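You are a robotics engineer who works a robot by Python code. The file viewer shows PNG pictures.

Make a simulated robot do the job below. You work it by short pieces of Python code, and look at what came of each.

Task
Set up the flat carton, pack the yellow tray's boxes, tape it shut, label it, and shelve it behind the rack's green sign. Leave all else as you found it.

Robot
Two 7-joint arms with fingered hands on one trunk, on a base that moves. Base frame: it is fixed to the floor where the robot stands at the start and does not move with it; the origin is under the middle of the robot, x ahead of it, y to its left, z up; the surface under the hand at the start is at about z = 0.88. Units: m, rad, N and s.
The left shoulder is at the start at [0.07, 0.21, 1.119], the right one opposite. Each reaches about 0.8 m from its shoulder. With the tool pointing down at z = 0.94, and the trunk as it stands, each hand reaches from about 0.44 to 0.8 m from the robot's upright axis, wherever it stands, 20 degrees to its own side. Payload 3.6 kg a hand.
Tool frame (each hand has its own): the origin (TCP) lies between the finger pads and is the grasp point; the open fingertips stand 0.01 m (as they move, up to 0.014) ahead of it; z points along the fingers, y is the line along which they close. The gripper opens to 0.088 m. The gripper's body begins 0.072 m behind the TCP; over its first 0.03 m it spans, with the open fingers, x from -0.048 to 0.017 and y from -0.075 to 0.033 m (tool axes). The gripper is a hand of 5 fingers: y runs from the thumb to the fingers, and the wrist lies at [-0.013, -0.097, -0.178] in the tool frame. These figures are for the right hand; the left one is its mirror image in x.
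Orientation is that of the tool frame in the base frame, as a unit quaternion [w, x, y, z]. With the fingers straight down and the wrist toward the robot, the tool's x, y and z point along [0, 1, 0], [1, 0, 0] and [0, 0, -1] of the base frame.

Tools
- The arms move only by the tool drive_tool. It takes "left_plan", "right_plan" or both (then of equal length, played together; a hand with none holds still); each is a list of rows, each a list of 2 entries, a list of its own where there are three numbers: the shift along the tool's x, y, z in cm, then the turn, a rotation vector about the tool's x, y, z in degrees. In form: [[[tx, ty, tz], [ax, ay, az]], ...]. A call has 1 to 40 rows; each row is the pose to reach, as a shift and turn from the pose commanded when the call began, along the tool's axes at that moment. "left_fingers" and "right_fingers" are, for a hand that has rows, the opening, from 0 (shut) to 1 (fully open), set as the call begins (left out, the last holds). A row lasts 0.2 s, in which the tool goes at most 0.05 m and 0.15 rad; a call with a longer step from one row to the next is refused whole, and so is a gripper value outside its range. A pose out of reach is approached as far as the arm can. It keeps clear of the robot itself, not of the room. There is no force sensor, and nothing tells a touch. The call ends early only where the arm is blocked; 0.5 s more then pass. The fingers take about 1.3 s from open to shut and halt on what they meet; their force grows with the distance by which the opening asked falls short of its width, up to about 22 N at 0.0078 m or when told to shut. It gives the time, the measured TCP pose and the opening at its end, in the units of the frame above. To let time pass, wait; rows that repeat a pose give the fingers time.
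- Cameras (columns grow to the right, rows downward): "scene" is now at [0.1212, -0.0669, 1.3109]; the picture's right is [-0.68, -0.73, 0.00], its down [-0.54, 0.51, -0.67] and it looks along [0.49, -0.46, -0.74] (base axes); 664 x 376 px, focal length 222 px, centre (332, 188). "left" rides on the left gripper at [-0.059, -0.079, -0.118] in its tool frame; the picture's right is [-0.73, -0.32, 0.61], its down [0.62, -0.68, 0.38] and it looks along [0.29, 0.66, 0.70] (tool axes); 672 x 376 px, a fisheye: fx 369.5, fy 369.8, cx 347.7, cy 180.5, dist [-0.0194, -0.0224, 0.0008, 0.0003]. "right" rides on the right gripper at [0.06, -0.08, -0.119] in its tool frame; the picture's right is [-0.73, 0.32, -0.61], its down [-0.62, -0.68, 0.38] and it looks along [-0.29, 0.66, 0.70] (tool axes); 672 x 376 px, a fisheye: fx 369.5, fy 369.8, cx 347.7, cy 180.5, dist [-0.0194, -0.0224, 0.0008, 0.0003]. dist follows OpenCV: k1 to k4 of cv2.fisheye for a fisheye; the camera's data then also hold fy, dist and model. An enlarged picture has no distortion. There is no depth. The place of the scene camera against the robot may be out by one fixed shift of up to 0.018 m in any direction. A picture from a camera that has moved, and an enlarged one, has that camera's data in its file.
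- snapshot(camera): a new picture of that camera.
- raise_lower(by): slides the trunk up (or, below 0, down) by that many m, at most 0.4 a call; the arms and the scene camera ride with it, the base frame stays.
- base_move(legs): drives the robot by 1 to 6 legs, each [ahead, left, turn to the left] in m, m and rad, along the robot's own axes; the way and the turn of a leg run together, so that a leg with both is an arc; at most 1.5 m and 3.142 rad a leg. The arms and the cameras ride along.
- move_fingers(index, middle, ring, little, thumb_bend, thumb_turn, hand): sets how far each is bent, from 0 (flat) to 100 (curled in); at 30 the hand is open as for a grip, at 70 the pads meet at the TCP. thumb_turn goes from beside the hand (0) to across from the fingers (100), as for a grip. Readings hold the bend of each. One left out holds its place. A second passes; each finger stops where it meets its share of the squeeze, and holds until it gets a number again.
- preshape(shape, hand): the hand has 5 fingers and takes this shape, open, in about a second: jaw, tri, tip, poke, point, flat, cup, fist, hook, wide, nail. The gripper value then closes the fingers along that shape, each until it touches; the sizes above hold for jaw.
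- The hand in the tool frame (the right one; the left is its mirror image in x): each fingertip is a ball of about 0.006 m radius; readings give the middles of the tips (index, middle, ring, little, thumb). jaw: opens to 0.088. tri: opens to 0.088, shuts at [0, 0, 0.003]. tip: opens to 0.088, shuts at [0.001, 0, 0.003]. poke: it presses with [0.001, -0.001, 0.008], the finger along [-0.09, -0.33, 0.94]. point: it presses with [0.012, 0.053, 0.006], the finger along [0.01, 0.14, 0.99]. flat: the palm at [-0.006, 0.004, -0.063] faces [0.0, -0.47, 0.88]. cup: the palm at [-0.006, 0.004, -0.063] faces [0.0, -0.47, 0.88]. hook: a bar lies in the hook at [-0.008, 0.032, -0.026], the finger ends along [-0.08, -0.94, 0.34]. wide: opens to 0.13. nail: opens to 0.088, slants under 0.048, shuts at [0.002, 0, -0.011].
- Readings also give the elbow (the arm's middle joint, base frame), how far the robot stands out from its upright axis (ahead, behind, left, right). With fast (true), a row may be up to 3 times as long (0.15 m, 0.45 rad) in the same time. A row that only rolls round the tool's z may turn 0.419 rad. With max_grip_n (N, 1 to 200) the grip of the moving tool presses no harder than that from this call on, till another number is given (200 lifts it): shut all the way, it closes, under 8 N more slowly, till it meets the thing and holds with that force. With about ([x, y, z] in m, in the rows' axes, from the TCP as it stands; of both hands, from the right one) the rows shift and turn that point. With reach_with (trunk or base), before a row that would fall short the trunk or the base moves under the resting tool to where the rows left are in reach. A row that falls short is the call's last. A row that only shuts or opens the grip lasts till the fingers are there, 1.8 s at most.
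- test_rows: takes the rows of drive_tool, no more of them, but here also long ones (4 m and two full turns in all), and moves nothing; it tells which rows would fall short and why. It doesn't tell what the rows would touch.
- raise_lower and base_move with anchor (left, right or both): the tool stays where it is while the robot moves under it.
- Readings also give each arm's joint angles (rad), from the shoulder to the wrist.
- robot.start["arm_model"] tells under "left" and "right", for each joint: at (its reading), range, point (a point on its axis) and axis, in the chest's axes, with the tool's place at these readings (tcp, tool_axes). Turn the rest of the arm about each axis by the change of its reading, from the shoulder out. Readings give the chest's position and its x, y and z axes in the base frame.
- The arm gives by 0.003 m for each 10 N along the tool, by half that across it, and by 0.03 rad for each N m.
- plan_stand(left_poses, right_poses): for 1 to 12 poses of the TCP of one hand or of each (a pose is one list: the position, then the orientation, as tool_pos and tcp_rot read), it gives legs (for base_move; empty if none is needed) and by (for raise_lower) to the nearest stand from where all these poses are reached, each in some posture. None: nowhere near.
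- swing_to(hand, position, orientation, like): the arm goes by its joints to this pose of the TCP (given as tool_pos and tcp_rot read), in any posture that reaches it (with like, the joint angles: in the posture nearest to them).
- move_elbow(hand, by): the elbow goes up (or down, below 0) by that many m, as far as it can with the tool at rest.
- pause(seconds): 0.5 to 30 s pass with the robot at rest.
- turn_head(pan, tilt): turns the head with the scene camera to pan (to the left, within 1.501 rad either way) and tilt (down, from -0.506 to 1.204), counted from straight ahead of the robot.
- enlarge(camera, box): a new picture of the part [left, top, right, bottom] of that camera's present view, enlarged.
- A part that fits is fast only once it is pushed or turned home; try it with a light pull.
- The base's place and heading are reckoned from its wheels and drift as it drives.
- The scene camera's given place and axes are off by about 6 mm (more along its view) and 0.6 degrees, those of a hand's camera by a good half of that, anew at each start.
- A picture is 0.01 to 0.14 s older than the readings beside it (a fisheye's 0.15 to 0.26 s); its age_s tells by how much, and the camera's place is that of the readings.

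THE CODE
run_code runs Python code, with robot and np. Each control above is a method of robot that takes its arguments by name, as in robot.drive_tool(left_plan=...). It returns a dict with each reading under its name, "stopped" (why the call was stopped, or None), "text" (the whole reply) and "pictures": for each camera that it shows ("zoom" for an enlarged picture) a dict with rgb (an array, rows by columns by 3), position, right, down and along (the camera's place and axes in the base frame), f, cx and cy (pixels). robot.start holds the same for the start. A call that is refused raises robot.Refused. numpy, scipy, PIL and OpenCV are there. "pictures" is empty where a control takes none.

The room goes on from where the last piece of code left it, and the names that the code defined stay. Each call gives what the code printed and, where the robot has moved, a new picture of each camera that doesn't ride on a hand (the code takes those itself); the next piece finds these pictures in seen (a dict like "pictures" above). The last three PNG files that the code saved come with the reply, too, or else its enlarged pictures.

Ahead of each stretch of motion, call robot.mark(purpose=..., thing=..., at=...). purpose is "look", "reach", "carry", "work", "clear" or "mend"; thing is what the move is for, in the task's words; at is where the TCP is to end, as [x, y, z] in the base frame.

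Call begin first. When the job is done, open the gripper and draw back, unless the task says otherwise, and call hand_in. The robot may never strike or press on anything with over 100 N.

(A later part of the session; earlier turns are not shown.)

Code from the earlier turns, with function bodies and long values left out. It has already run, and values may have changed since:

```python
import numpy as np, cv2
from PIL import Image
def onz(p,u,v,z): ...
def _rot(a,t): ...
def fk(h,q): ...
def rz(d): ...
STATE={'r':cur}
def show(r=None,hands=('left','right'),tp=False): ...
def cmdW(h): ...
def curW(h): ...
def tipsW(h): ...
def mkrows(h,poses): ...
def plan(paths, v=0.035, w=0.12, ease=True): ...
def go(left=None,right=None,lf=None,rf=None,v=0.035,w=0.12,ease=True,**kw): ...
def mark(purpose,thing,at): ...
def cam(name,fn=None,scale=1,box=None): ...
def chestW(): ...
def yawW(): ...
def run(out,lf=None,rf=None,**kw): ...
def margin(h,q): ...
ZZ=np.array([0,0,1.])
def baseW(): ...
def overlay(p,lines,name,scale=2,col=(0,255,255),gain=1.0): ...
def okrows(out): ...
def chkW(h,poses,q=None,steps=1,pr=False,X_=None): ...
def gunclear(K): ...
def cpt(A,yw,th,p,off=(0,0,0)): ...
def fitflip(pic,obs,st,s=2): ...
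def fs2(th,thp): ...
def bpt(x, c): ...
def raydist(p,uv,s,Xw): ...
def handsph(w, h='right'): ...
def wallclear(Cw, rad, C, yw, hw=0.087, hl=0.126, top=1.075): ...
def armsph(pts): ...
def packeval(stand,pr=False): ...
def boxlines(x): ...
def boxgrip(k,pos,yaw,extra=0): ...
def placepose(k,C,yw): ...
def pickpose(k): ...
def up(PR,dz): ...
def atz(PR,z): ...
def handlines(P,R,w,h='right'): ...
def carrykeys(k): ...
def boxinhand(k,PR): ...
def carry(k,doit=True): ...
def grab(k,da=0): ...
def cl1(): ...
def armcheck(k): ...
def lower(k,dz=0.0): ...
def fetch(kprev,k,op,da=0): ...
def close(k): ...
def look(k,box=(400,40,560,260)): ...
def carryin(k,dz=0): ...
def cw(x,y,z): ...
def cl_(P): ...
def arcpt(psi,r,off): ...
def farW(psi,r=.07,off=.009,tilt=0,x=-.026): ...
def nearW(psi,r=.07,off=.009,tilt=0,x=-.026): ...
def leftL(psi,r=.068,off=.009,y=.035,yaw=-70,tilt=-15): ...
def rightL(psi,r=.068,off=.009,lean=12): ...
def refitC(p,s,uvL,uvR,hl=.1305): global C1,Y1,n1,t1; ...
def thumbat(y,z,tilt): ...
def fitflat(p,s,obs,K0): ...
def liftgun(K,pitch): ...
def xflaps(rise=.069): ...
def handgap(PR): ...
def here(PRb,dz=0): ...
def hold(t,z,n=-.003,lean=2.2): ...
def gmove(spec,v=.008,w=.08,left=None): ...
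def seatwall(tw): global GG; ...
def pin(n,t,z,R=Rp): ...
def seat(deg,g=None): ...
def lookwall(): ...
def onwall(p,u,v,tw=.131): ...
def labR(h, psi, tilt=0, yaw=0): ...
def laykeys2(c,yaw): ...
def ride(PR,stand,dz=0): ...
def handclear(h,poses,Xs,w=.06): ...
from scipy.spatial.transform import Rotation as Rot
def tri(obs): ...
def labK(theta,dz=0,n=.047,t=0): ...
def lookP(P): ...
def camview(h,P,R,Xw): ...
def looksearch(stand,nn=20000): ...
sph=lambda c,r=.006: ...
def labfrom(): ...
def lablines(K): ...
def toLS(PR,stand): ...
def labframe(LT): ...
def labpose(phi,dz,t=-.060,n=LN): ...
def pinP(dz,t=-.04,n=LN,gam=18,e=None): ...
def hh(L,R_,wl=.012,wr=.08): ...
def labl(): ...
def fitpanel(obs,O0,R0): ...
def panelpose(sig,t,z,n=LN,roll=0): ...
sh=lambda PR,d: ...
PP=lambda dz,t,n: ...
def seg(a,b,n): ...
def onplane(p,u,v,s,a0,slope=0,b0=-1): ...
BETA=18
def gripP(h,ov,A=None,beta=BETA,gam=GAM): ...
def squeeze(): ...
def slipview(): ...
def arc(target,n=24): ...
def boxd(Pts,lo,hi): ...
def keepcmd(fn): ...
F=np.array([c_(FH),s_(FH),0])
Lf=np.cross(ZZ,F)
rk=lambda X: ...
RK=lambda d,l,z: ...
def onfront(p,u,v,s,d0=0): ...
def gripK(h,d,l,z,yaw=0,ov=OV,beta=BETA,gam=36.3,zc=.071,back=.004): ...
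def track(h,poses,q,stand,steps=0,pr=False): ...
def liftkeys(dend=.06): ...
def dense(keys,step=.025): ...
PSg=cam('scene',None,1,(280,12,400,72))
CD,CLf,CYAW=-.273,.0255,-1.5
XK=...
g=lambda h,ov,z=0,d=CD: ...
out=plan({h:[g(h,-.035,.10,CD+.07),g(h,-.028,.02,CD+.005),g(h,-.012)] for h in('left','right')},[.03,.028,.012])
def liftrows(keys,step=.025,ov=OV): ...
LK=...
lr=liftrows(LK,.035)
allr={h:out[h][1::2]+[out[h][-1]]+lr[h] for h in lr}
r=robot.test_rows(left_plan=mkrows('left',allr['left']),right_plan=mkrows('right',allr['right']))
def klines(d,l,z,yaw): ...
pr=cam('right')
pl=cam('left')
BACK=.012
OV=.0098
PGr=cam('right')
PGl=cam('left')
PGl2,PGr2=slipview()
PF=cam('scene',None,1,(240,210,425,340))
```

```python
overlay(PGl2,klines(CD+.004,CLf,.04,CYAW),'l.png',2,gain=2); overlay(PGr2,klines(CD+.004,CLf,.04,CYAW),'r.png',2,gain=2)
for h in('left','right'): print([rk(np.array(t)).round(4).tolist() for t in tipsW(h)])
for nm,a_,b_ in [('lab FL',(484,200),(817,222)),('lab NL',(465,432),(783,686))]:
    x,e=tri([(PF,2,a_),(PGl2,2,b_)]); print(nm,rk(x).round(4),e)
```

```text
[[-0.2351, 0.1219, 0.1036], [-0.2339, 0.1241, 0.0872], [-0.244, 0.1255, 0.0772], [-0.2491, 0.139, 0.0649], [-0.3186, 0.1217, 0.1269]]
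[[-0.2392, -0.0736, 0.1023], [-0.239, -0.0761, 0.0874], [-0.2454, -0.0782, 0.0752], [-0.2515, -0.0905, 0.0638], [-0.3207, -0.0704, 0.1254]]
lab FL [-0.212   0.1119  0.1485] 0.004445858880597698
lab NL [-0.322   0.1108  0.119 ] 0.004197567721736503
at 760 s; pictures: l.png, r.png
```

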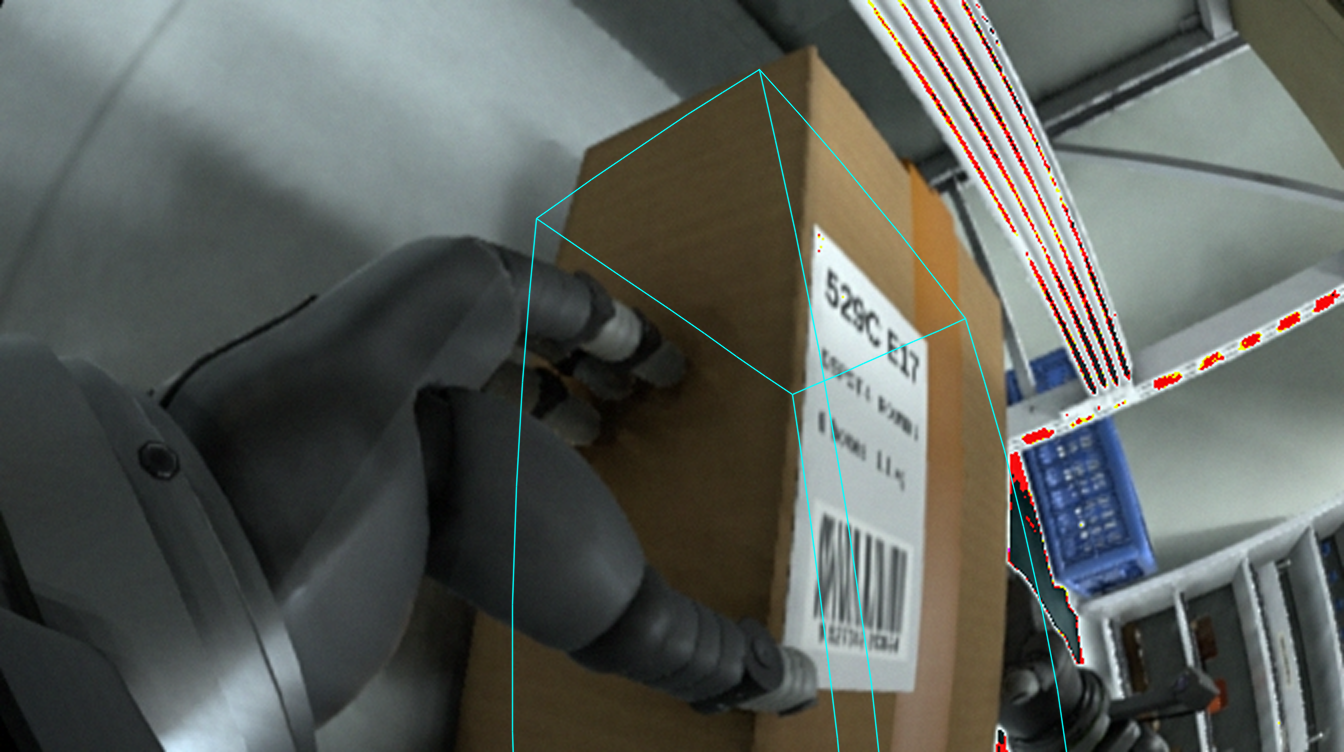

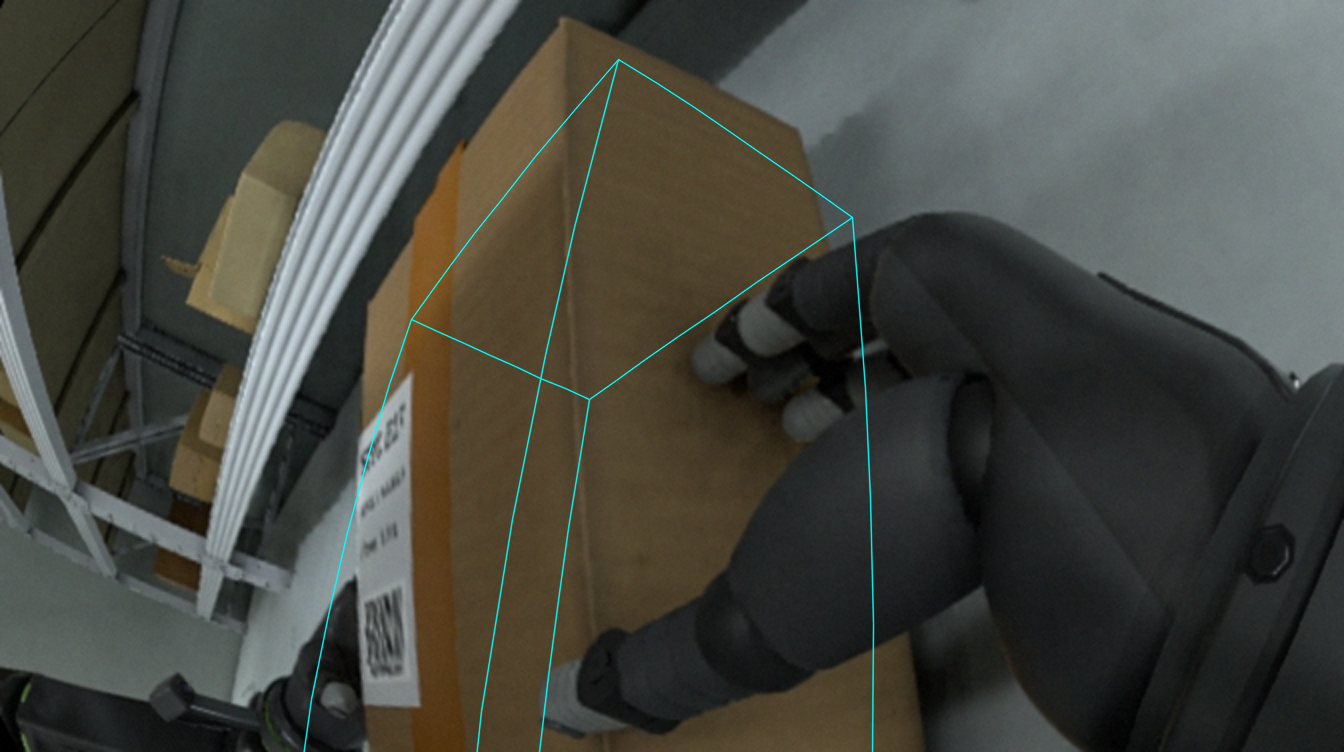

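```python
G2=lambda h,ov,z,gam,back=BACK,beta=BETA,zc=.071,d=CD:gripK(h,d,CLf,z,CYAW,ov=ov,back=back,gam=gam,beta=beta,zc=zc)
NEW=dict(back=.031,beta=13,zc=.066); GAM2=38.3
ks={h:[G2(h,.0055,.04,31,d=CD+.003),G2(h,.0055,.002,31),G2(h,.002,-.001,31),G2(h,-.009,-.001,33),G2(h,-.008,0,GAM2,**NEW)] for h in('left','right')}
out=plan(ks,[.004,.008,.003,.006,.008],.04); print(len(out['left']))
lr={h:[gripK(h,d,l,z,yaw,ov=OV,gam=GAM2,**NEW) for d,l,z,yaw in dense(LK,.04)*[1,1,1,1000]] for h in out}
assert okrows({h:out[h][::3]+[out[h][-1]]+lr[h] for h in out})
mark('mend','carton',out['right'][-1][0]); run(out); show()
for h in out: print([rk(np.array(t)).round(4).tolist() for t in tipsW(h)])
PF=cam('scene',None,1,(240,210,425,340)); overlay(PF,klines(CD,CLf,0,CYAW),'f.png',2,gain=2.0)
pr=cam('right'); overlay(pr,klines(CD,CLf,0,CYAW),'r.png',1.5,gain=1.8)
pl=cam('left'); overlay(pl,klines(CD,CLf,0,CYAW),'l.png',1.5,gain=1.8)
```

```text
15
31 rows: right hand would fall short: row 7 (row 7: the arm would meet the robot's body; short by 0.009 m and 0.0 rad; another posture of the arm reaches the last pose; with reach_with the robot looks for a place from which the rows are in reach)
Traceback (most recent call last):
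  File "code336", line 6, in <module>
    assert okrows({h:out[h][::3]+[out[h][-1]]+lr[h] for h in out})
           ~~~~~~^^^^^^^^^^^^^^^^^^^^^^^^^^^^^^^^^^^^^^^^^^^^^^^^^
AssertionError
at 760 s; pictures: scene
```

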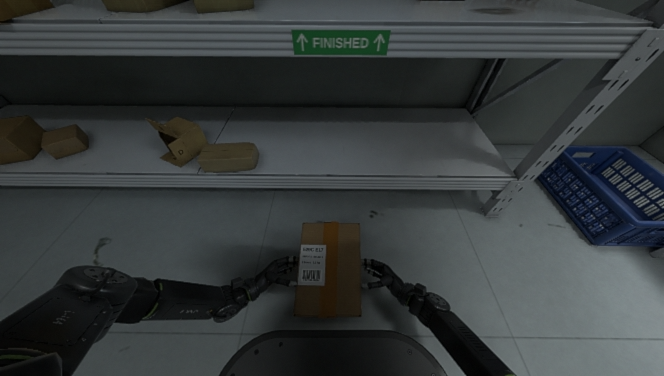

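```python
CD2,CL2=-.228,.015
G3_=lambda h,ov,z,gam,d,l,back=BACK,beta=BETA,zc=.071:gripK(h,d,l,z,CYAW,ov=ov,back=back,gam=gam,beta=beta,zc=zc)
ks={h:[G3_(h,.0055,.04,31,CD+.008,CLf),G3_(h,.0055,.015,31,CD2-.006,CL2+.001),G3_(h,.0055,.002,31,CD2,CL2),G3_(h,.002,-.001,31,CD2,CL2),G3_(h,-.009,-.001,33,CD2,CL2),G3_(h,-.008,0,GAM2,CD2,CL2,**NEW)] for h in('left','right')}
out=plan(ks,[.004,.011,.007,.003,.006,.008],.04); print(len(out['left']))
LK=[(CD2,CL2,0,-.0015),(CD2+.002,CL2,.04,-.0015),(-.21,.012,.25,-.001),(-.19,.005,.55,0),(-.17,0,.685,0),(-.10,-.005,.703,0),(.07,-.01,.695,0),(.07,-.01,.667,0)]
lr={h:[gripK(h,d,l,z,yaw,ov=OV,gam=GAM2,**NEW) for d,l,z,yaw in dense(LK,.04)*[1,1,1,1000]] for h in out}
assert okrows({h:out[h][::3]+[out[h][-1]]+lr[h] for h in out})
mark('mend','carton',out['right'][-1][0]); run(out); show()
for h in out: print([rk(np.array(t)).round(4).tolist() for t in tipsW(h)])
PF=cam('scene',None,1,(240,200,425,330)); overlay(PF,klines(CD2,CL2,0,CYAW),'f.png',2,gain=2.0)
pr=cam('right'); overlay(pr,klines(CD2,CL2,0,CYAW),'r.png',1.5,gain=1.8)
pl=cam('left'); overlay(pl,klines(CD2,CL2,0,CYAW),'l.png',1.5,gain=1.8)
```

```text
16
t 763.9 stopped None base [-0.8474, -0.3378, -3.13] chest [-0.8249 -0.3865  0.5991]
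left W [-1.2297 -0.5244  0.0674] err mm [-0.4 -0.7  1.4] deg [ 0.   0.3 -0.2] w 0.0755 bend [36.0, 36.0, 36.0, 37.0, 36.0, 98.0] q [0.607, 0.421, -2.093, 0.667, -2.059, -1.131, -1.25] elb [-1.03 -0.71  0.35]
right W [-1.2395 -0.3054  0.0633] err mm [-2.4  0.5 -2.7] deg [-0.2  0.2 -0.1] w 0.0734 bend [36.0, 36.0, 36.0, 37.0, 37.0, 98.0] q [0.077, 0.253, -0.34, 0.733, 2.447, -0.984, -0.73] elb [-0.96 -0.12  0.3 ]
[[-0.2128, 0.1218, 0.0625], [-0.2159, 0.1214, 0.0499], [-0.2192, 0.1248, 0.0356], [-0.2229, 0.1382, 0.0228], [-0.2995, 0.1231, 0.0775]]
[[-0.2158, -0.0919, 0.0586], [-0.2198, -0.0929, 0.0447], [-0.2214, -0.0964, 0.0312], [-0.2264, -0.1086, 0.0191], [-0.3026, -0.0896, 0.0736]]
at 764 s; pictures: scene, f.png, r.png, l.png
```

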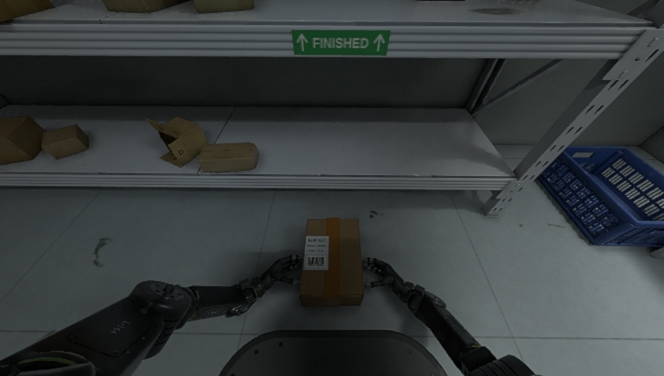

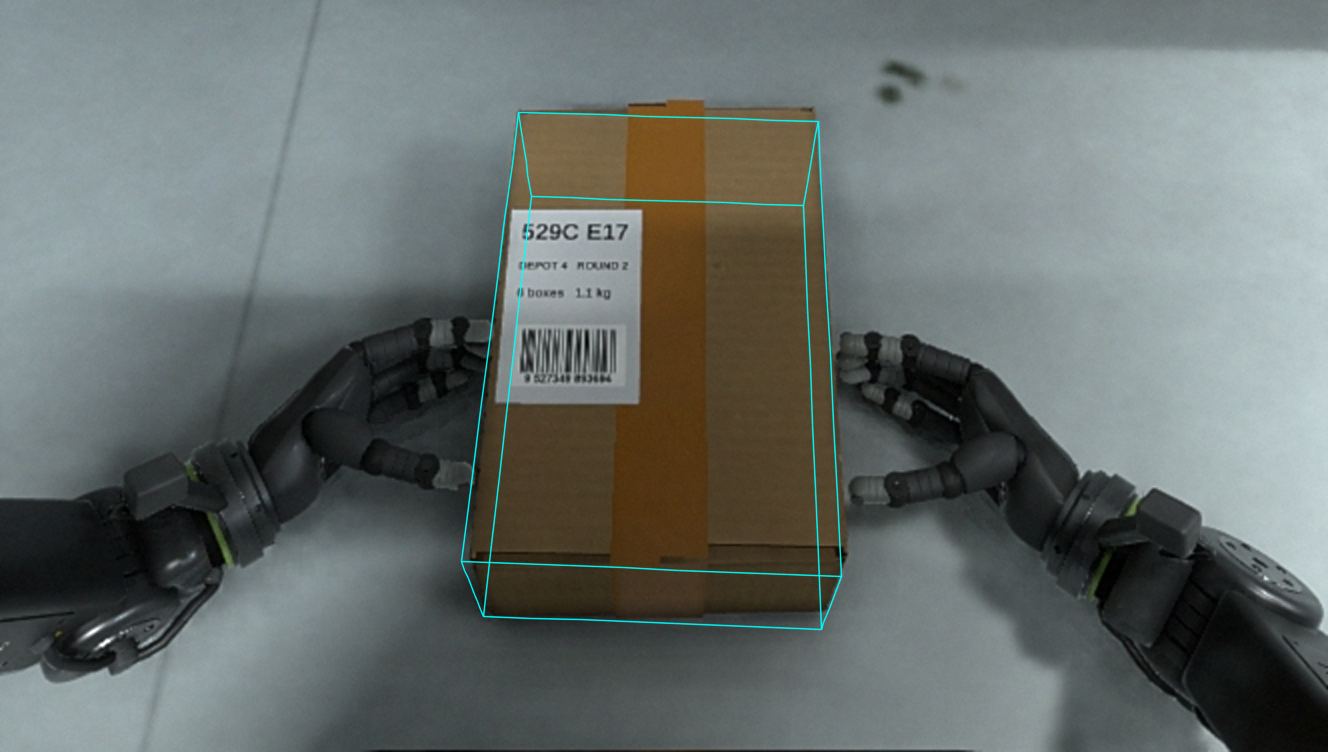

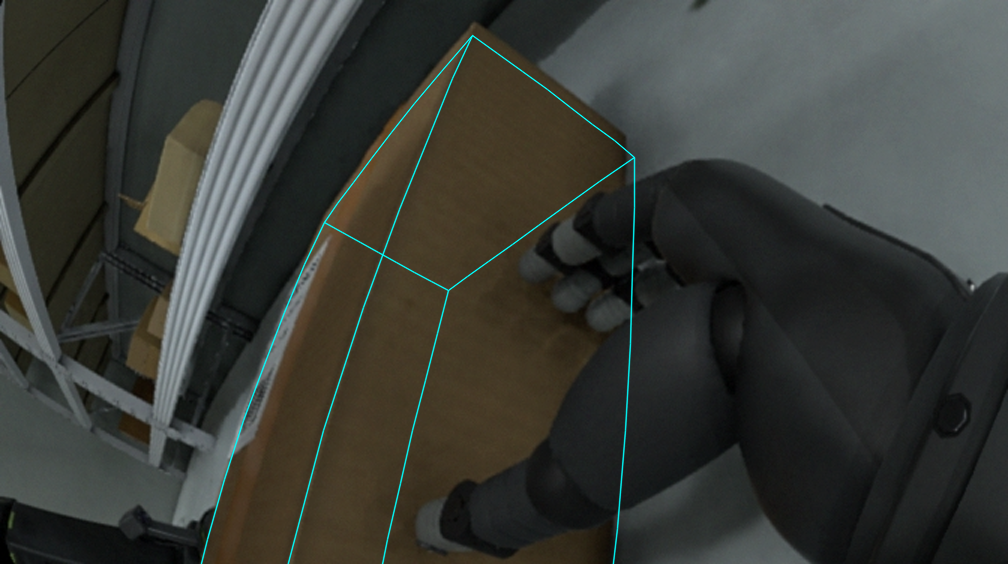

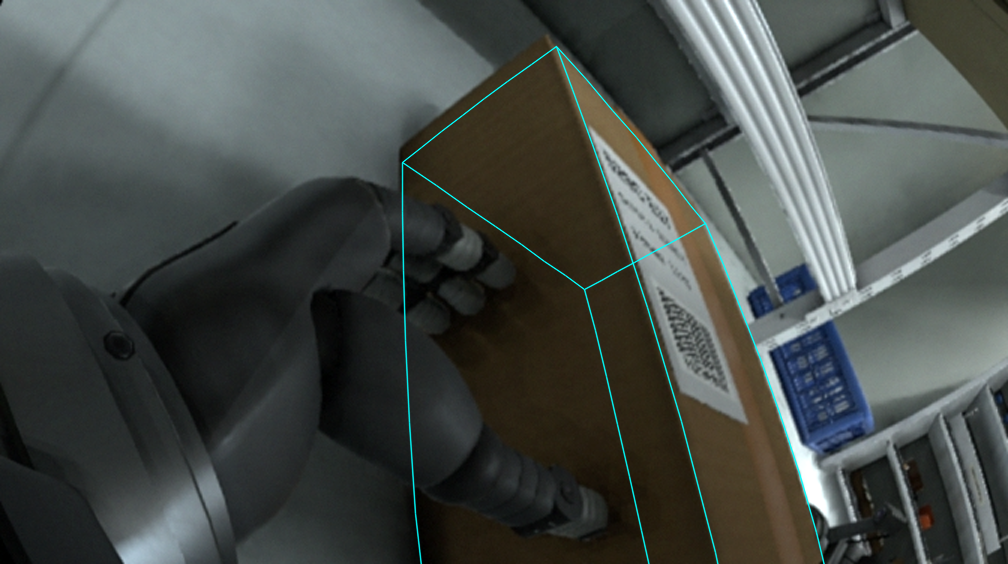

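```python
print(CD2, CL2, CYAW, GAM2, NEW, OV, LK)
show()
```

```text
-0.228 0.015 -1.5 38.3 {'back': 0.031, 'beta': 13, 'zc': 0.066} 0.0098 [(-0.228, 0.015, 0, -0.0015), (-0.226, 0.015, 0.04, -0.0015), (-0.21, 0.012, 0.25, -0.001), (-0.19, 0.005, 0.55, 0), (-0.17, 0, 0.685, 0), (-0.1, -0.005, 0.703, 0), (0.07, -0.01, 0.695, 0), (0.07, -0.01, 0.667, 0)]
t 763.9 stopped None base [-0.8474, -0.3378, -3.13] chest [-0.8249 -0.3865  0.5991]
left W [-1.2297 -0.5244  0.0674] err mm [-0.4 -0.7  1.4] deg [ 0.   0.3 -0.2] w 0.0755 bend [36.0, 36.0, 36.0, 37.0, 36.0, 98.0] q [0.607, 0.421, -2.093, 0.667, -2.059, -1.131, -1.25] elb [-1.03 -0.71  0.35]
right W [-1.2395 -0.3054  0.0633] err mm [-2.4  0.5 -2.7] deg [-0.2  0.2 -0.1] w 0.0734 bend [36.0, 36.0, 36.0, 37.0, 37.0, 98.0] q [0.077, 0.253, -0.34, 0.733, 2.447, -0.984, -0.73] elb [-0.96 -0.12  0.3 ]
at 764 s; pictures: none, as the robot has not moved
```

```python
ps=cam('scene'); pl=cam('left'); pr=cam('right')
overlay(ps,klines(-.220,.0135,0,0),'s.png',2,1.3)
Image.fromarray(np.vstack([pl['rgb'],pr['rgb']])).resize((1008,1128),Image.BICUBIC).save('h.png')
for h in('left','right'):
    print(h,[np.round(rk(t),3).tolist() for t in tipsW(h)], 'tcp',rk(curW(h)[0]).round(4),'cmd',rk(cmdW(h)[0]).round(4))
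```

```text
left [[-0.213, 0.122, 0.063], [-0.216, 0.121, 0.05], [-0.219, 0.125, 0.036], [-0.223, 0.138, 0.023], [-0.3, 0.123, 0.078]] tcp [-0.2558  0.1254  0.0674] cmd [-0.2562  0.1248  0.066 ]
right [[-0.216, -0.092, 0.059], [-0.22, -0.093, 0.045], [-0.221, -0.096, 0.031], [-0.226, -0.109, 0.019], [-0.303, -0.09, 0.074]] tcp [-0.2595 -0.0938  0.0633] cmd [-0.2619 -0.0931  0.066 ]
at 764 s; pictures: s.png, h.png
```

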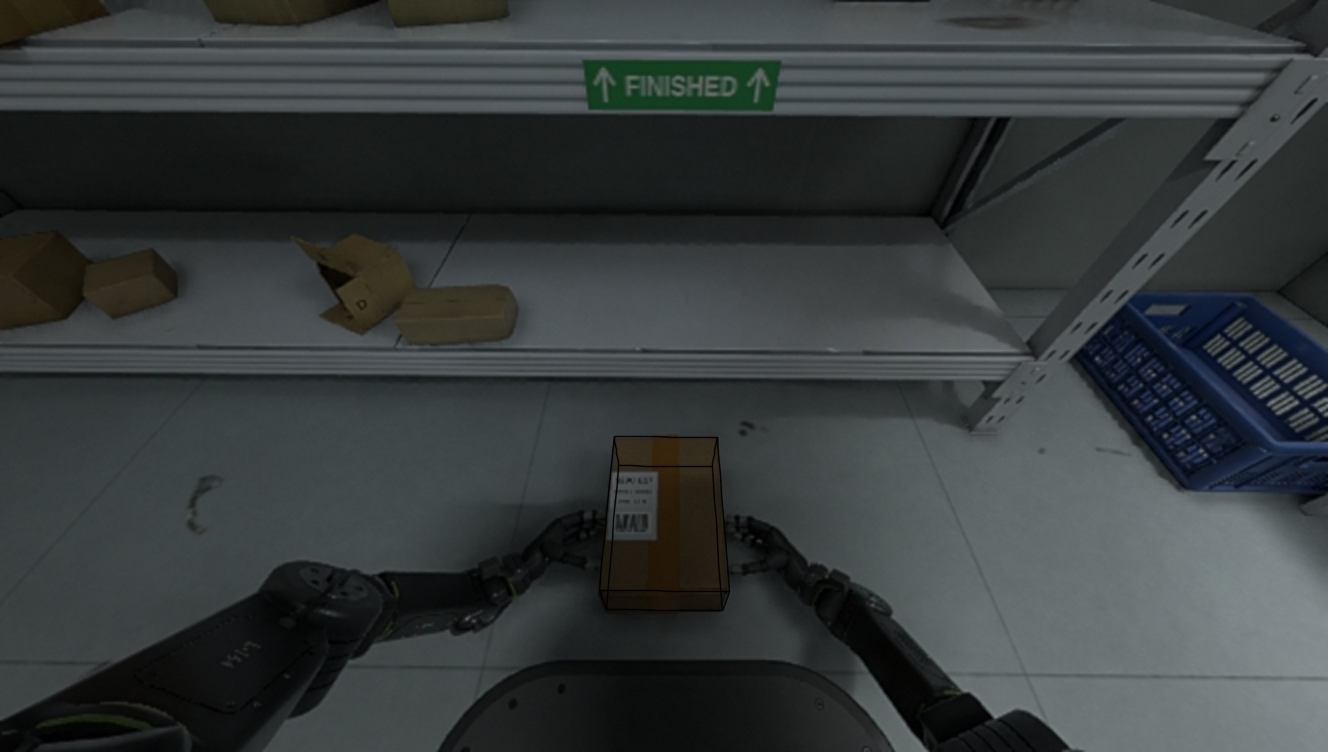

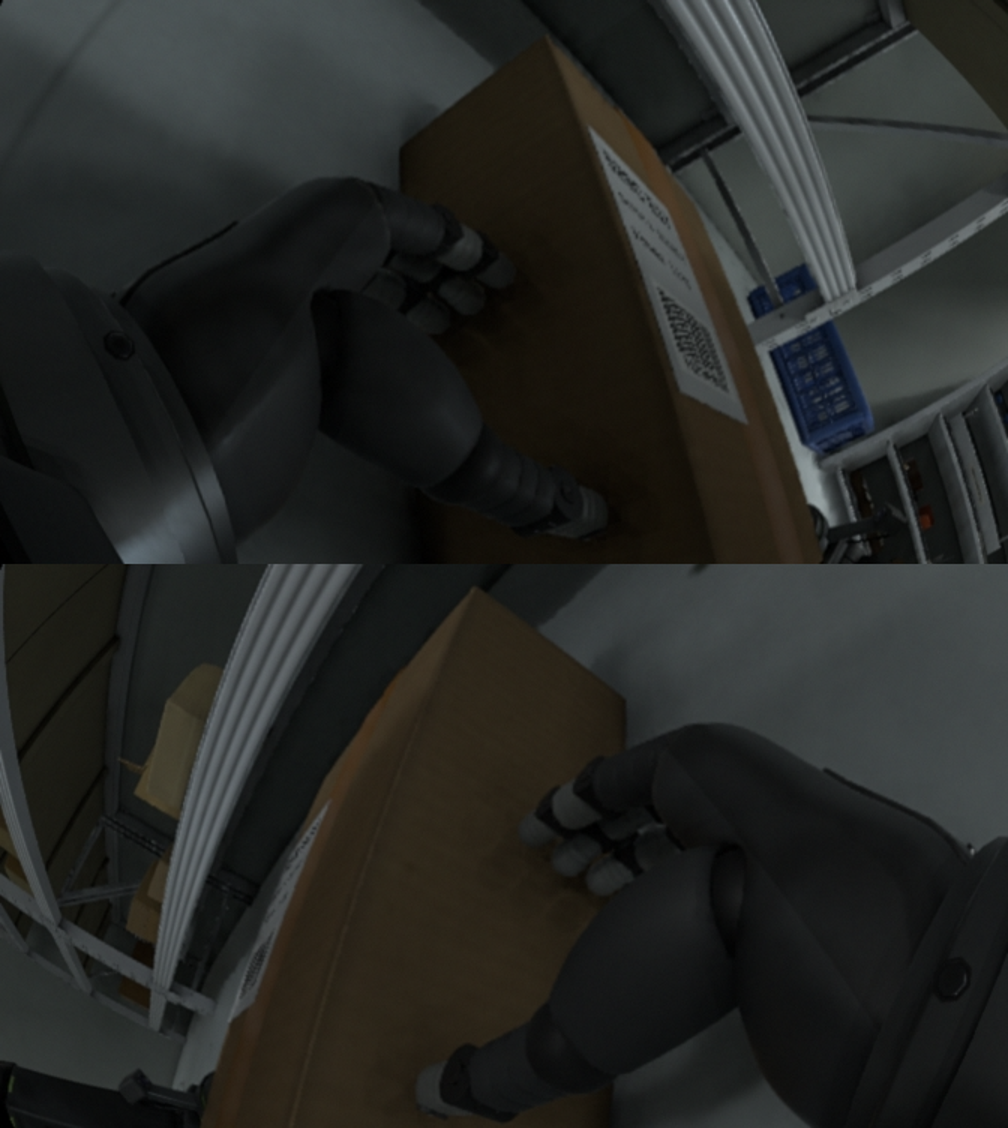

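```python
CYAW=-0.5; CL2=.0145
mark('mend','carton',RK(CD2-.03,CL2,.066))
out=plan({h:[gripK(h,CD2,CL2,0,CYAW,ov=0.0,gam=GAM2,**NEW),gripK(h,CD2,CL2,0,CYAW,ov=OV,gam=GAM2,**NEW)] for h in('left','right')},v=[.006,.004])
assert okrows(out)
run(out); squeeze()
for h in('left','right'):
    print(h,[np.round(rk(t),3).tolist() for t in tipsW(h)], 'tcp',rk(curW(h)[0]).round(4),'cmd',rk(cmdW(h)[0]).round(4))
PGl=cam('left'); PGr=cam('right')
Image.fromarray(np.vstack([PGl['rgb'],PGr['rgb']])).resize((1008,1128),Image.BICUBIC).save('h.png')
```

```text
SHORT/STOPPED stopped in row 4 (right hand): the arm was blocked; the commanded pose is now the measured one {"left joints allow a turn about the tool's z of": [0.175, -1.92], "right joints allow a turn about the tool's z of": [1.92, -0.175]}
Traceback (most recent call last):
  File "code340", line 5, in <module>
    run(out); squeeze()
    ~~~^^^^^
  File "code40", line 11, in run
    print('SHORT/STOPPED',r['stopped'],{k:v for k,v in r.items() if 'reach' in k or 'allow' in k}); upd(r,list(out)); raise RuntimeError('short')
                                                                                                                      ^^^^^^^^^^^^^^^^^^^^^^^^^^^
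RuntimeError: short
at 765 s; pictures: scene
```

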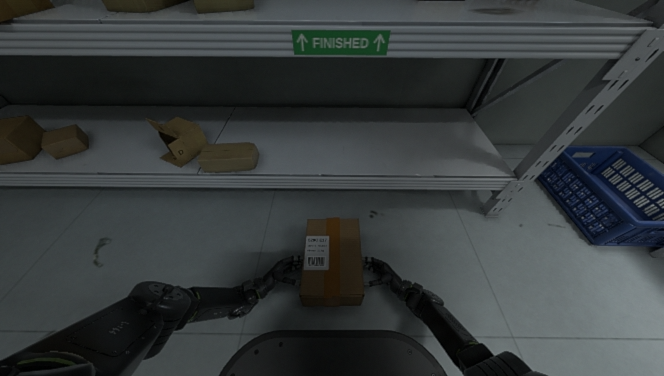

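```python
print(STATE['r']['text'][:1500])
show(); squeeze()
for h in('left','right'):
    print(h,[np.round(rk(t),3).tolist() for t in tipsW(h)], 'tcp',rk(curW(h)[0]).round(4),'cmd',rk(cmdW(h)[0]).round(4))
    print([rk(p[0]).round(4).tolist() for p in out[h]])
pl=cam('left'); pr=cam('right')
Image.fromarray(np.vstack([pl['rgb'],pr['rgb']])).resize((1008,1128),Image.BICUBIC).save('h.png')
z=cam('scene','z.png',2,[330,220,560,376])
```

```text
clock: 765.0
left_tool_pos: [-1.2584, -0.4461, 0.0657]
left_tcp_rot: [-0.549, 0.557, -0.438, -0.443]
left_width: 0.0748
left_shape: jaw
left_bend: [36.0, 36.0, 36.0, 37.0, 36.0, 98.0]
left_fingertips: [[-0.0047, 0.043, 0.0033], [0.0092, 0.043, 0.0025], [0.023, 0.0427, 0.0005], [0.0364, 0.0418, -0.0128], [-0.0002, -0.0435, 0.0024]]
left_joint angles: [0.604, 0.424, -2.075, 0.7, -2.044, -1.108, -1.283]
left_elbow: [-1.0629, -0.6543, 0.3539]
right_tool_pos: [-1.2577, -0.2407, 0.0637]
right_tcp_rot: [-0.447, -0.432, 0.56, -0.547]
right_width: 0.0733
right_shape: jaw
right_bend: [36.0, 36.0, 36.0, 37.0, 37.0, 98.0]
right_fingertips: [[0.0051, 0.0435, 0.004], [-0.0093, 0.0428, 0.0029], [-0.0228, 0.0444, -0.0007], [-0.0356, 0.0428, -0.0131], [0.0005, -0.0444, 0.002]]
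right_joint angles: [0.091, 0.246, -0.349, 0.726, 2.429, -0.984, -0.717]
right_elbow: [-0.9706, -0.0654, 0.3028]
left joints allow a turn about the tool's z of: [0.175, -1.92]
right joints allow a turn about the tool's z of: [1.92, -0.175]
trunk travel left (down, up): [-0.135, 0.805]
robot x, y, heading: [-0.8474, -0.3378, -3.13]
stands out: [0.474, 0.267, 0.383, 0.34]
chest position: [-0.8458, -0.3384, 0.599]
chest axes: [[-0.9999, -0.0112, -0.0018], [0.0112, -0.9999, -0.0001], [-0.0018, -0.0001, 1.0]]
head pan, tilt: [-0.002, 0.848]
stopped in row 4 (right hand): the arm was blocked; the commanded pose is now the measured one
t 765.0 stopped stopped in row 4 (right hand): the arm was blocked; the commanded pose is now the measured one base [-0.8474, -0.3378, -3.13] chest [-0.8249 -0.3865  0.599 ]
left W [-1.2306 -0.5178  0.0657] err mm [0. 0. 0.] deg [0. 0. 0.] w 0.0748 bend [36.0, 36.0, 36.0, 37.0, 36.0, 98.0] q [0.604, 0.424, -2.075, 0.7, -2.044, -1.108, -1.283] elb [-1.02 -0.71  0.35]
right W [-1.2418 -0.3127  0.0637] err mm [0. 0. 0.] deg [0. 0. 0.] w 0.0733 bend [36.0, 36.0, 36.0, 37.0, 37.0, 98.0] q [0.091, 0.246, -0.349, 0.726, 2.429, -0.984, -0.717] elb [-0.97 -0.12  0.3 ]
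left err tool mm [0. 0. 0.] rot [0. 0. 0.] bend [36.0, 36.0, 36.0, 37.0, 36.0, 98.0] tips [[-0.005, 0.043, 0.003], [0.009, 0.043, 0.002], [0.023, 0.043, 0.0], [-0.0, -0.044, 0.002]]
right err tool mm [0. 0. 0.] rot [0. 0. 0.] bend [36.0, 36.0, 36.0, 37.0, 37.0, 98.0] tips [[0.005, 0.044, 0.004], [-0.009, 0.043, 0.003], [-0.023, 0.044, -0.001], [0.0, -0.044, 0.002]]
span 0.2054 cmd 0.2054
left [[-0.212, 0.116, 0.061], [-0.215, 0.117, 0.047], [-0.219, 0.119, 0.034], [-0.223, 0.132, 0.021], [-0.298, 0.116, 0.076]] tcp [-0.2552  0.1188  0.0657] cmd [-0.2552  0.1188  0.0657]
[[-0.2571, 0.1213, 0.066], [-0.2582, 0.1157, 0.066], [-0.2584, 0.1112, 0.066], [-0.2584, 0.1074, 0.066], [-0.2583, 0.106, 0.066]]
right [[-0.213, -0.084, 0.059], [-0.217, -0.085, 0.045], [-0.219, -0.089, 0.031], [-0.224, -0.101, 0.019], [-0.3, -0.083, 0.074]] tcp [-0.2568 -0.0866  0.0637] cmd [-0.2568 -0.0866  0.0637]
[[-0.261, -0.0906, 0.066], [-0.2599, -0.0862, 0.066], [-0.2597, -0.082, 0.066], [-0.2597, -0.0781, 0.066], [-0.2599, -0.0764, 0.066]]
at 765 s; pictures: h.png, z.png
```

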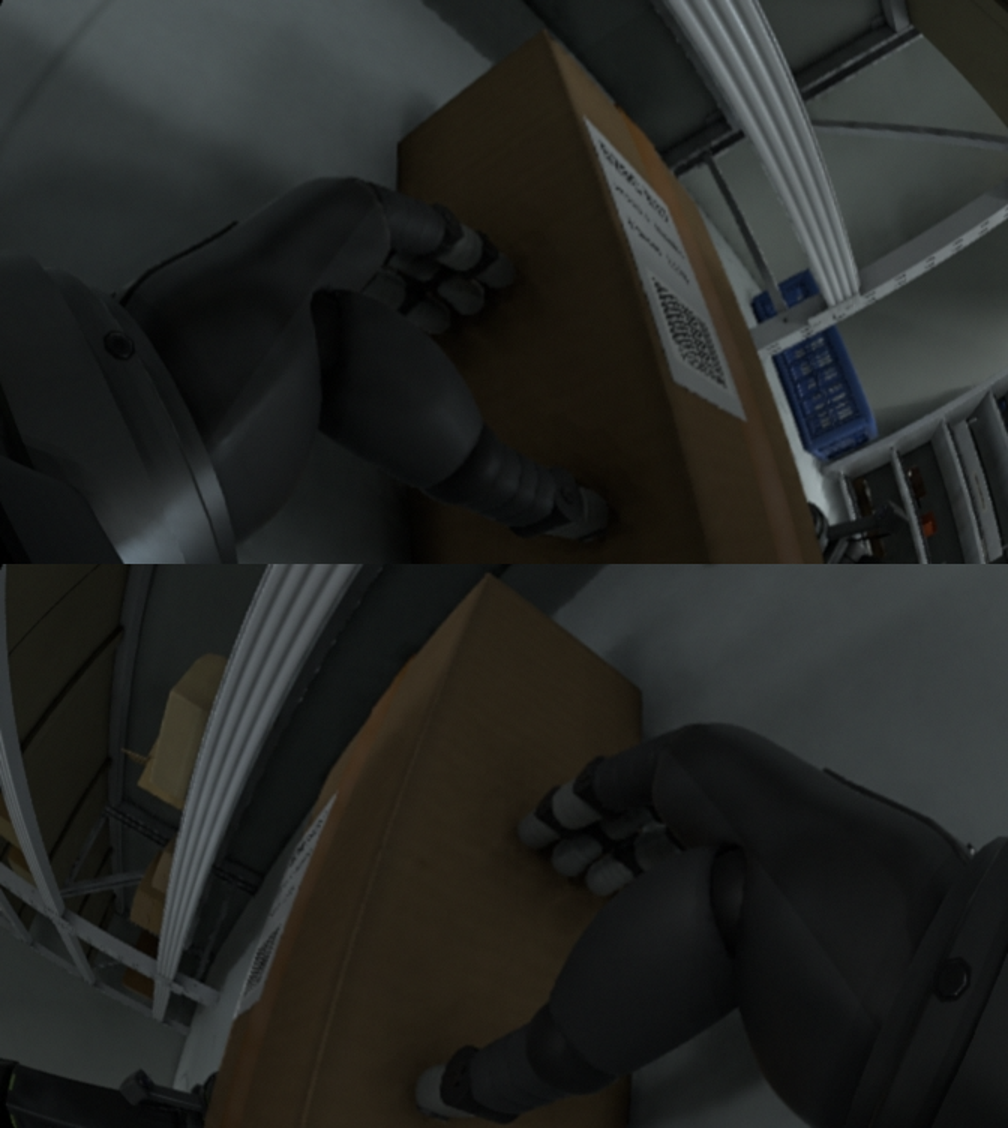

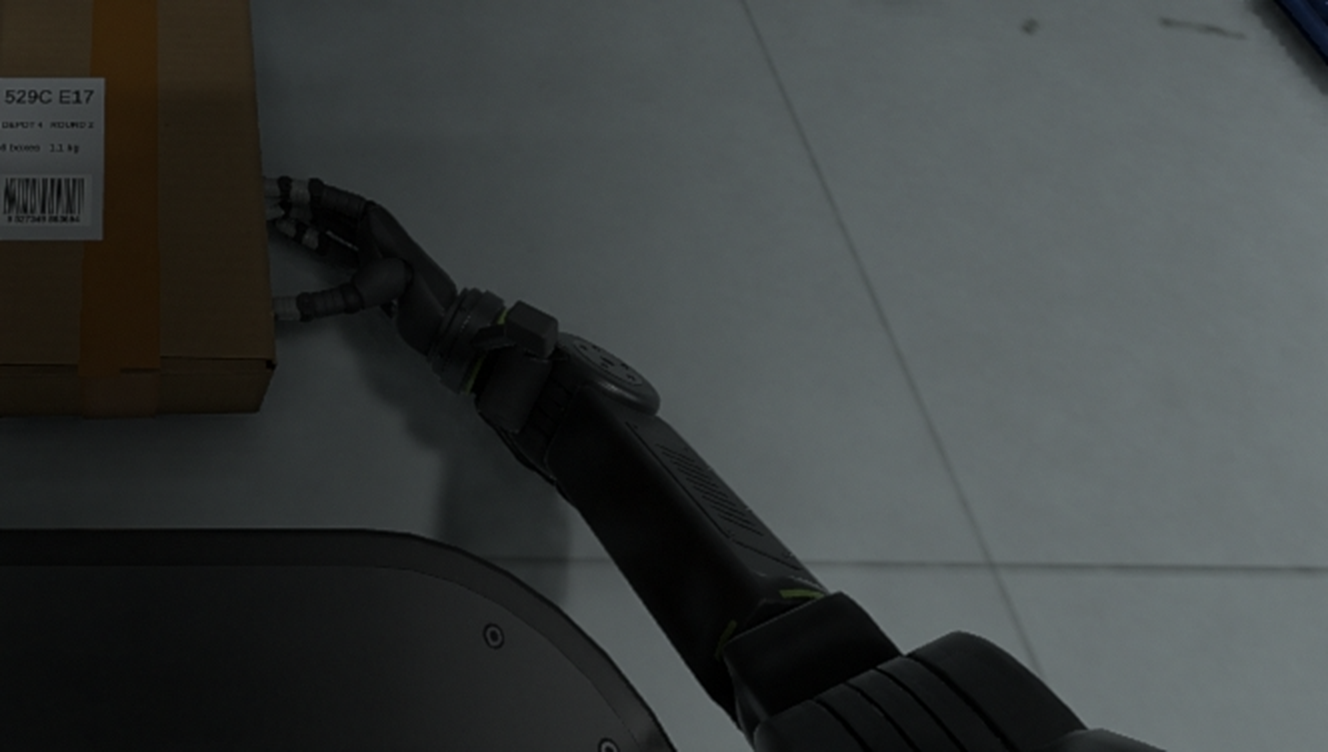

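```python
ps=cam('scene'); 
im=np.clip(ps['rgb'].astype(float)*2.2,0,255).astype(np.uint8)[230:376,150:600]
Image.fromarray(im).resize((1350,438),Image.BICUBIC).save('s.png')
print(ps['position'], ps['along'])
```

```text
[-0.9587 -0.3953  0.7822] [-0.6548 -0.0444 -0.7545]
at 765 s; pictures: s.png
```

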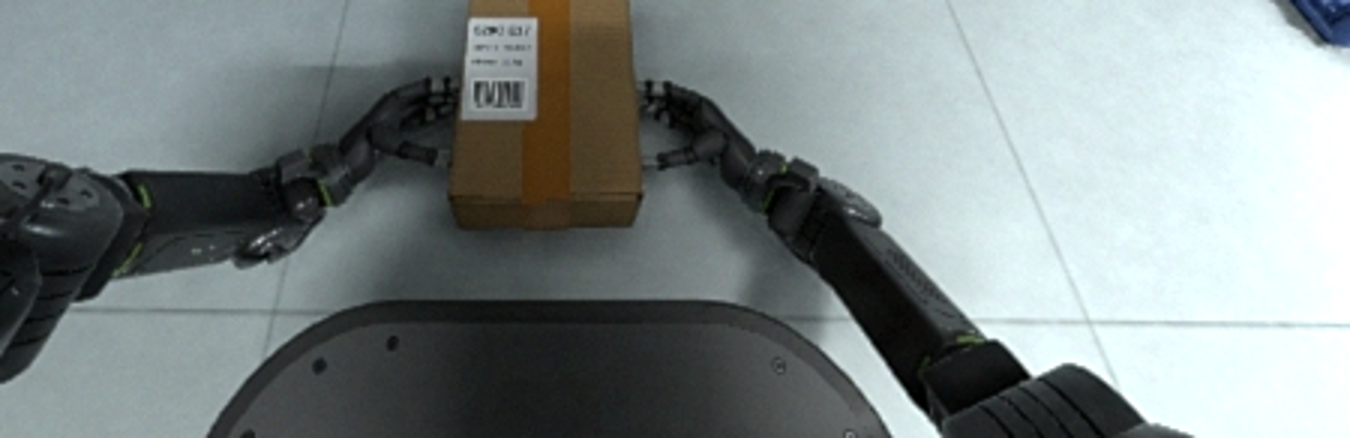

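```python
B,hd=baseW(); Fb=np.array([np.cos(hd),np.sin(hd),0]); Lb=np.array([-np.sin(hd),np.cos(hd),0])
rb=lambda X:np.array([(X-B)@Fb,(X-B)@Lb,X[2]])
px=lambda u,v:(150+u/3,230+v/3)
for z in (.15,.2,.25,.3):
    print(z,[rb(onz(ps,*px(u,v),z))[:2].round(3).tolist() for u,v in [(550,300),(720,302),(790,330),(850,385),(890,436),(207,436)]])
Cz=_rot([0,0,1],yawW())
for h in('left','right'):
    q=np.array(STATE['r'][h+'_joint angles']); p,R,pts,_=fk(h,q); pw=(Cz@pts.T).T+chestW()
    print(h,[rb(x).round(3).tolist() for x in pw[[1,3,5]]], rb(Cz@p+chestW()).round(3))
t=robot.test_rows(**{h+'_plan':mkrows(h,[gripK(h,CD2,CL2,0,CYAW,ov=OV,gam=GAM2,**NEW)]) for h in('left','right')}); print(t['text'][:900])
for dd in(-.01,-.02,-.03,-.04,-.06):
    t=robot.test_rows(right_plan=mkrows('right',[gripK('right',CD2+dd,CL2,0,CYAW,ov=OV,gam=GAM2,**NEW)])); print(dd,t['text'].split('\n')[0][:300])
```

```text
0.15 [[0.226, -0.005], [0.225, -0.142], [0.206, -0.194], [0.172, -0.231], [0.142, -0.251], [0.141, 0.244]]
0.2 [[0.218, -0.004], [0.217, -0.131], [0.2, -0.179], [0.168, -0.213], [0.141, -0.232], [0.141, 0.225]]
0.25 [[0.211, -0.004], [0.21, -0.119], [0.194, -0.163], [0.165, -0.195], [0.141, -0.212], [0.14, 0.206]]
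0.3 [[0.204, -0.004], [0.203, -0.108], [0.189, -0.148], [0.162, -0.176], [0.14, -0.192], [0.139, 0.186]]
left [[0.067, 0.213, 0.599], [0.22, 0.315, 0.352], [0.314, 0.282, 0.077]] [0.411 0.105 0.067]
right [[0.067, -0.208, 0.6], [0.122, -0.274, 0.304], [0.305, -0.275, 0.075]] [ 0.409 -0.101  0.066]
every row is in reach
left fingertips at the last pose, as now bent (base frame): [[-1.297, -0.43, 0.061], [-1.294, -0.431, 0.047], [-1.291, -0.434, 0.034], [-1.287, -0.447, 0.021], [-1.212, -0.43, 0.076]]
right fingertips at the last pose, as now bent (base frame): [[-1.297, -0.254, 0.061], [-1.294, -0.253, 0.047], [-1.292, -0.25, 0.034], [-1.287, -0.237, 0.021], [-1.211, -0.254, 0.076]]
-0.01 every row is in reach
-0.02 every row is in reach
-0.03 every row is in reach
-0.04 every row is in reach
-0.06 every row is in reach
at 765 s; pictures: scene
```

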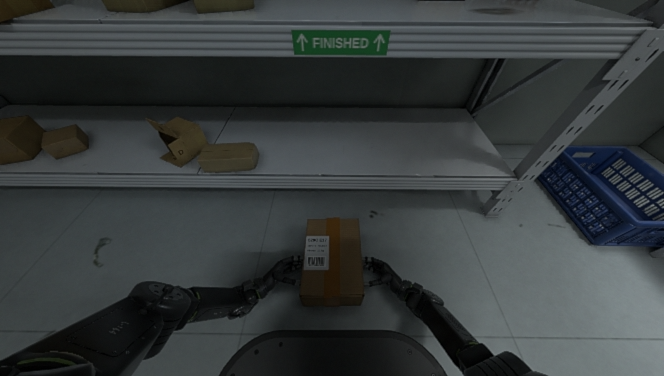

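```python
OV=.0072; CL2=.016; CD2=-.226
out=plan({h:[gripK(h,CD2,CL2,0,CYAW,ov=OV,gam=GAM2,**NEW)] for h in('left','right')},v=.002)
print(len(out['left'])); assert okrows(out)
run(out); squeeze()
for h in('left','right'):
    print(h,[np.round(rk(t),3).tolist() for t in tipsW(h)], 'tcp',rk(curW(h)[0]).round(4),'cmd',rk(cmdW(h)[0]).round(4))
PGl=cam('left'); PGr=cam('right')
Image.fromarray(np.vstack([PGl['rgb'],PGr['rgb']])).resize((1008,1128),Image.BICUBIC).save('h.png')
```

```text
6
SHORT/STOPPED stopped in row 5 (right hand): the arm was blocked; the commanded pose is now the measured one {"left joints allow a turn about the tool's z of": [0.175, -1.92], "right joints allow a turn about the tool's z of": [1.92, 0.0]}
Traceback (most recent call last):
  File "code345", line 4, in <module>
    run(out); squeeze()
    ~~~^^^^^
  File "code40", line 11, in run
    print('SHORT/STOPPED',r['stopped'],{k:v for k,v in r.items() if 'reach' in k or 'allow' in k}); upd(r,list(out)); raise RuntimeError('short')
                                                                                                                      ^^^^^^^^^^^^^^^^^^^^^^^^^^^
RuntimeError: short
at 766 s; pictures: scene
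```

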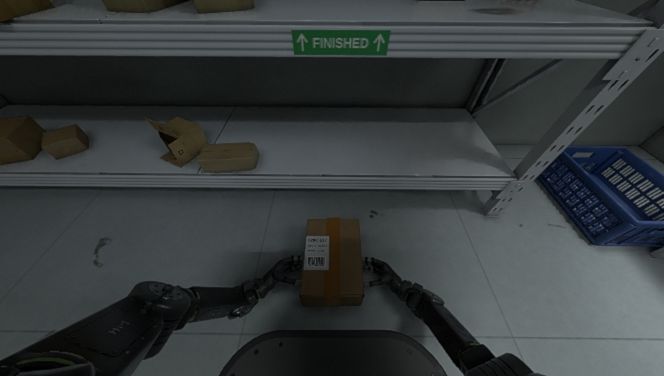

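```python
print(STATE['r']['text'][:1500])
show()
for h in('left','right'):
    print(h,[np.round(rk(t),3).tolist() for t in tipsW(h)], 'tcp',rk(curW(h)[0]).round(4))
    print([rk(p[0]).round(4).tolist() for p in out[h]])
    print('rot err',np.degrees(Rot.from_matrix(out[h][-1][1].T@curW(h)[1]).as_rotvec()).round(2))
    q=np.array(STATE['r'][h+'_joint angles']); print(margin(h,q).round(2)); print([j['range'] for j in robot.start['arm_model'][h]['joints']] if 'joints' in robot.start['arm_model'][h] else robot.start['arm_model'][h].keys())
pl=cam('left'); pr=cam('right')
Image.fromarray(np.vstack([pl['rgb'],pr['rgb']])).resize((1008,1128),Image.BICUBIC).save('h.png')
z=cam('scene','z.png',2,[330,220,560,376])
```

```text
clock: 766.3
left_tool_pos: [-1.2584, -0.446, 0.066]
left_tcp_rot: [-0.549, 0.556, -0.438, -0.445]
left_width: 0.0756
left_shape: jaw
left_bend: [36.0, 36.0, 36.0, 37.0, 35.0, 98.0]
left_fingertips: [[-0.0047, 0.043, 0.0033], [0.0084, 0.0431, 0.0029], [0.023, 0.0427, 0.0005], [0.0364, 0.0418, -0.0128], [0.0003, -0.0444, 0.003]]
left_joint angles: [0.606, 0.424, -2.075, 0.702, -2.047, -1.108, -1.283]
left_elbow: [-1.0629, -0.6543, 0.3539]
right_tool_pos: [-1.2556, -0.2397, 0.0655]
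right_tcp_rot: [-0.446, -0.433, 0.559, -0.549]
right_width: 0.0744
right_shape: jaw
right_bend: [36.0, 36.0, 36.0, 37.0, 37.0, 98.0]
right_fingertips: [[0.0051, 0.0435, 0.004], [-0.0093, 0.0428, 0.0029], [-0.0228, 0.0444, -0.0007], [-0.0356, 0.0428, -0.0131], [0.0005, -0.0444, 0.002]]
right_joint angles: [0.082, 0.251, -0.349, 0.744, 2.423, -0.979, -0.709]
right_elbow: [-0.9699, -0.0634, 0.3039]
left joints allow a turn about the tool's z of: [0.175, -1.92]
right joints allow a turn about the tool's z of: [1.92, 0.0]
trunk travel left (down, up): [-0.135, 0.805]
robot x, y, heading: [-0.8474, -0.3378, -3.13]
stands out: [0.475, 0.267, 0.383, 0.341]
chest position: [-0.8459, -0.3384, 0.5991]
chest axes: [[-0.9999, -0.0113, -0.0019], [0.0113, -0.9999, -0.0001], [-0.0019, -0.0001, 1.0]]
head pan, tilt: [-0.002, 0.848]
stopped in row 5 (right hand): the arm was blocked; the commanded pose is now the measured one
t 766.3 stopped stopped in row 5 (right hand): the arm was blocked; the commanded pose is now the measured one base [-0.8474, -0.3378, -3.13] chest [-0.825  -0.3865  0.5991]
left W [-1.2306 -0.5177  0.066 ] err mm [0. 0. 0.] deg [0. 0. 0.] w 0.0756 bend [36.0, 36.0, 36.0, 37.0, 35.0, 98.0] q [0.606, 0.424, -2.075, 0.702, -2.047, -1.108, -1.283] elb [-1.02 -0.71  0.35]
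right W [-1.2397 -0.3116  0.0655] err mm [0. 0. 0.] deg [0. 0. 0.] w 0.0744 bend [36.0, 36.0, 36.0, 37.0, 37.0, 98.0] q [0.082, 0.251, -0.349, 0.744, 2.423, -0.979, -0.709] elb [-0.96 -0.12  0.3 ]
left [[-0.212, 0.116, 0.061], [-0.215, 0.116, 0.048], [-0.219, 0.119, 0.034], [-0.223, 0.132, 0.021], [-0.299, 0.115, 0.075]] tcp [-0.2552  0.1187  0.066 ]
[[-0.2553, 0.1179, 0.0657], [-0.2555, 0.1161, 0.0658], [-0.2557, 0.1144, 0.0659], [-0.2559, 0.1126, 0.0659], [-0.2562, 0.1109, 0.066], [-0.2562, 0.1101, 0.066]]
rot err [ 0.26 -0.15  0.25]
[1.76 0.83 0.49 0.67 0.82 0.31 1.72]
dict_keys(['at', 'range', 'point', 'axis', 'slides', 'tcp', 'tool_axes'])
right [[-0.215, -0.085, 0.061], [-0.219, -0.086, 0.047], [-0.221, -0.089, 0.033], [-0.226, -0.102, 0.021], [-0.302, -0.084, 0.076]] tcp [-0.2589 -0.0876  0.0655]
[[-0.2569, -0.0856, 0.064], [-0.2571, -0.0838, 0.0644], [-0.2574, -0.082, 0.0649], [-0.2576, -0.0801, 0.0653], [-0.2578, -0.0783, 0.0658], [-0.2579, -0.0775, 0.066]]
rot err [0.25 0.26 0.15]
[1.23 0.65 2.22 0.71 0.44 0.43 2.29]
dict_keys(['at', 'range', 'point', 'axis', 'slides', 'tcp', 'tool_axes'])
at 766 s; pictures: h.png, z.png
```

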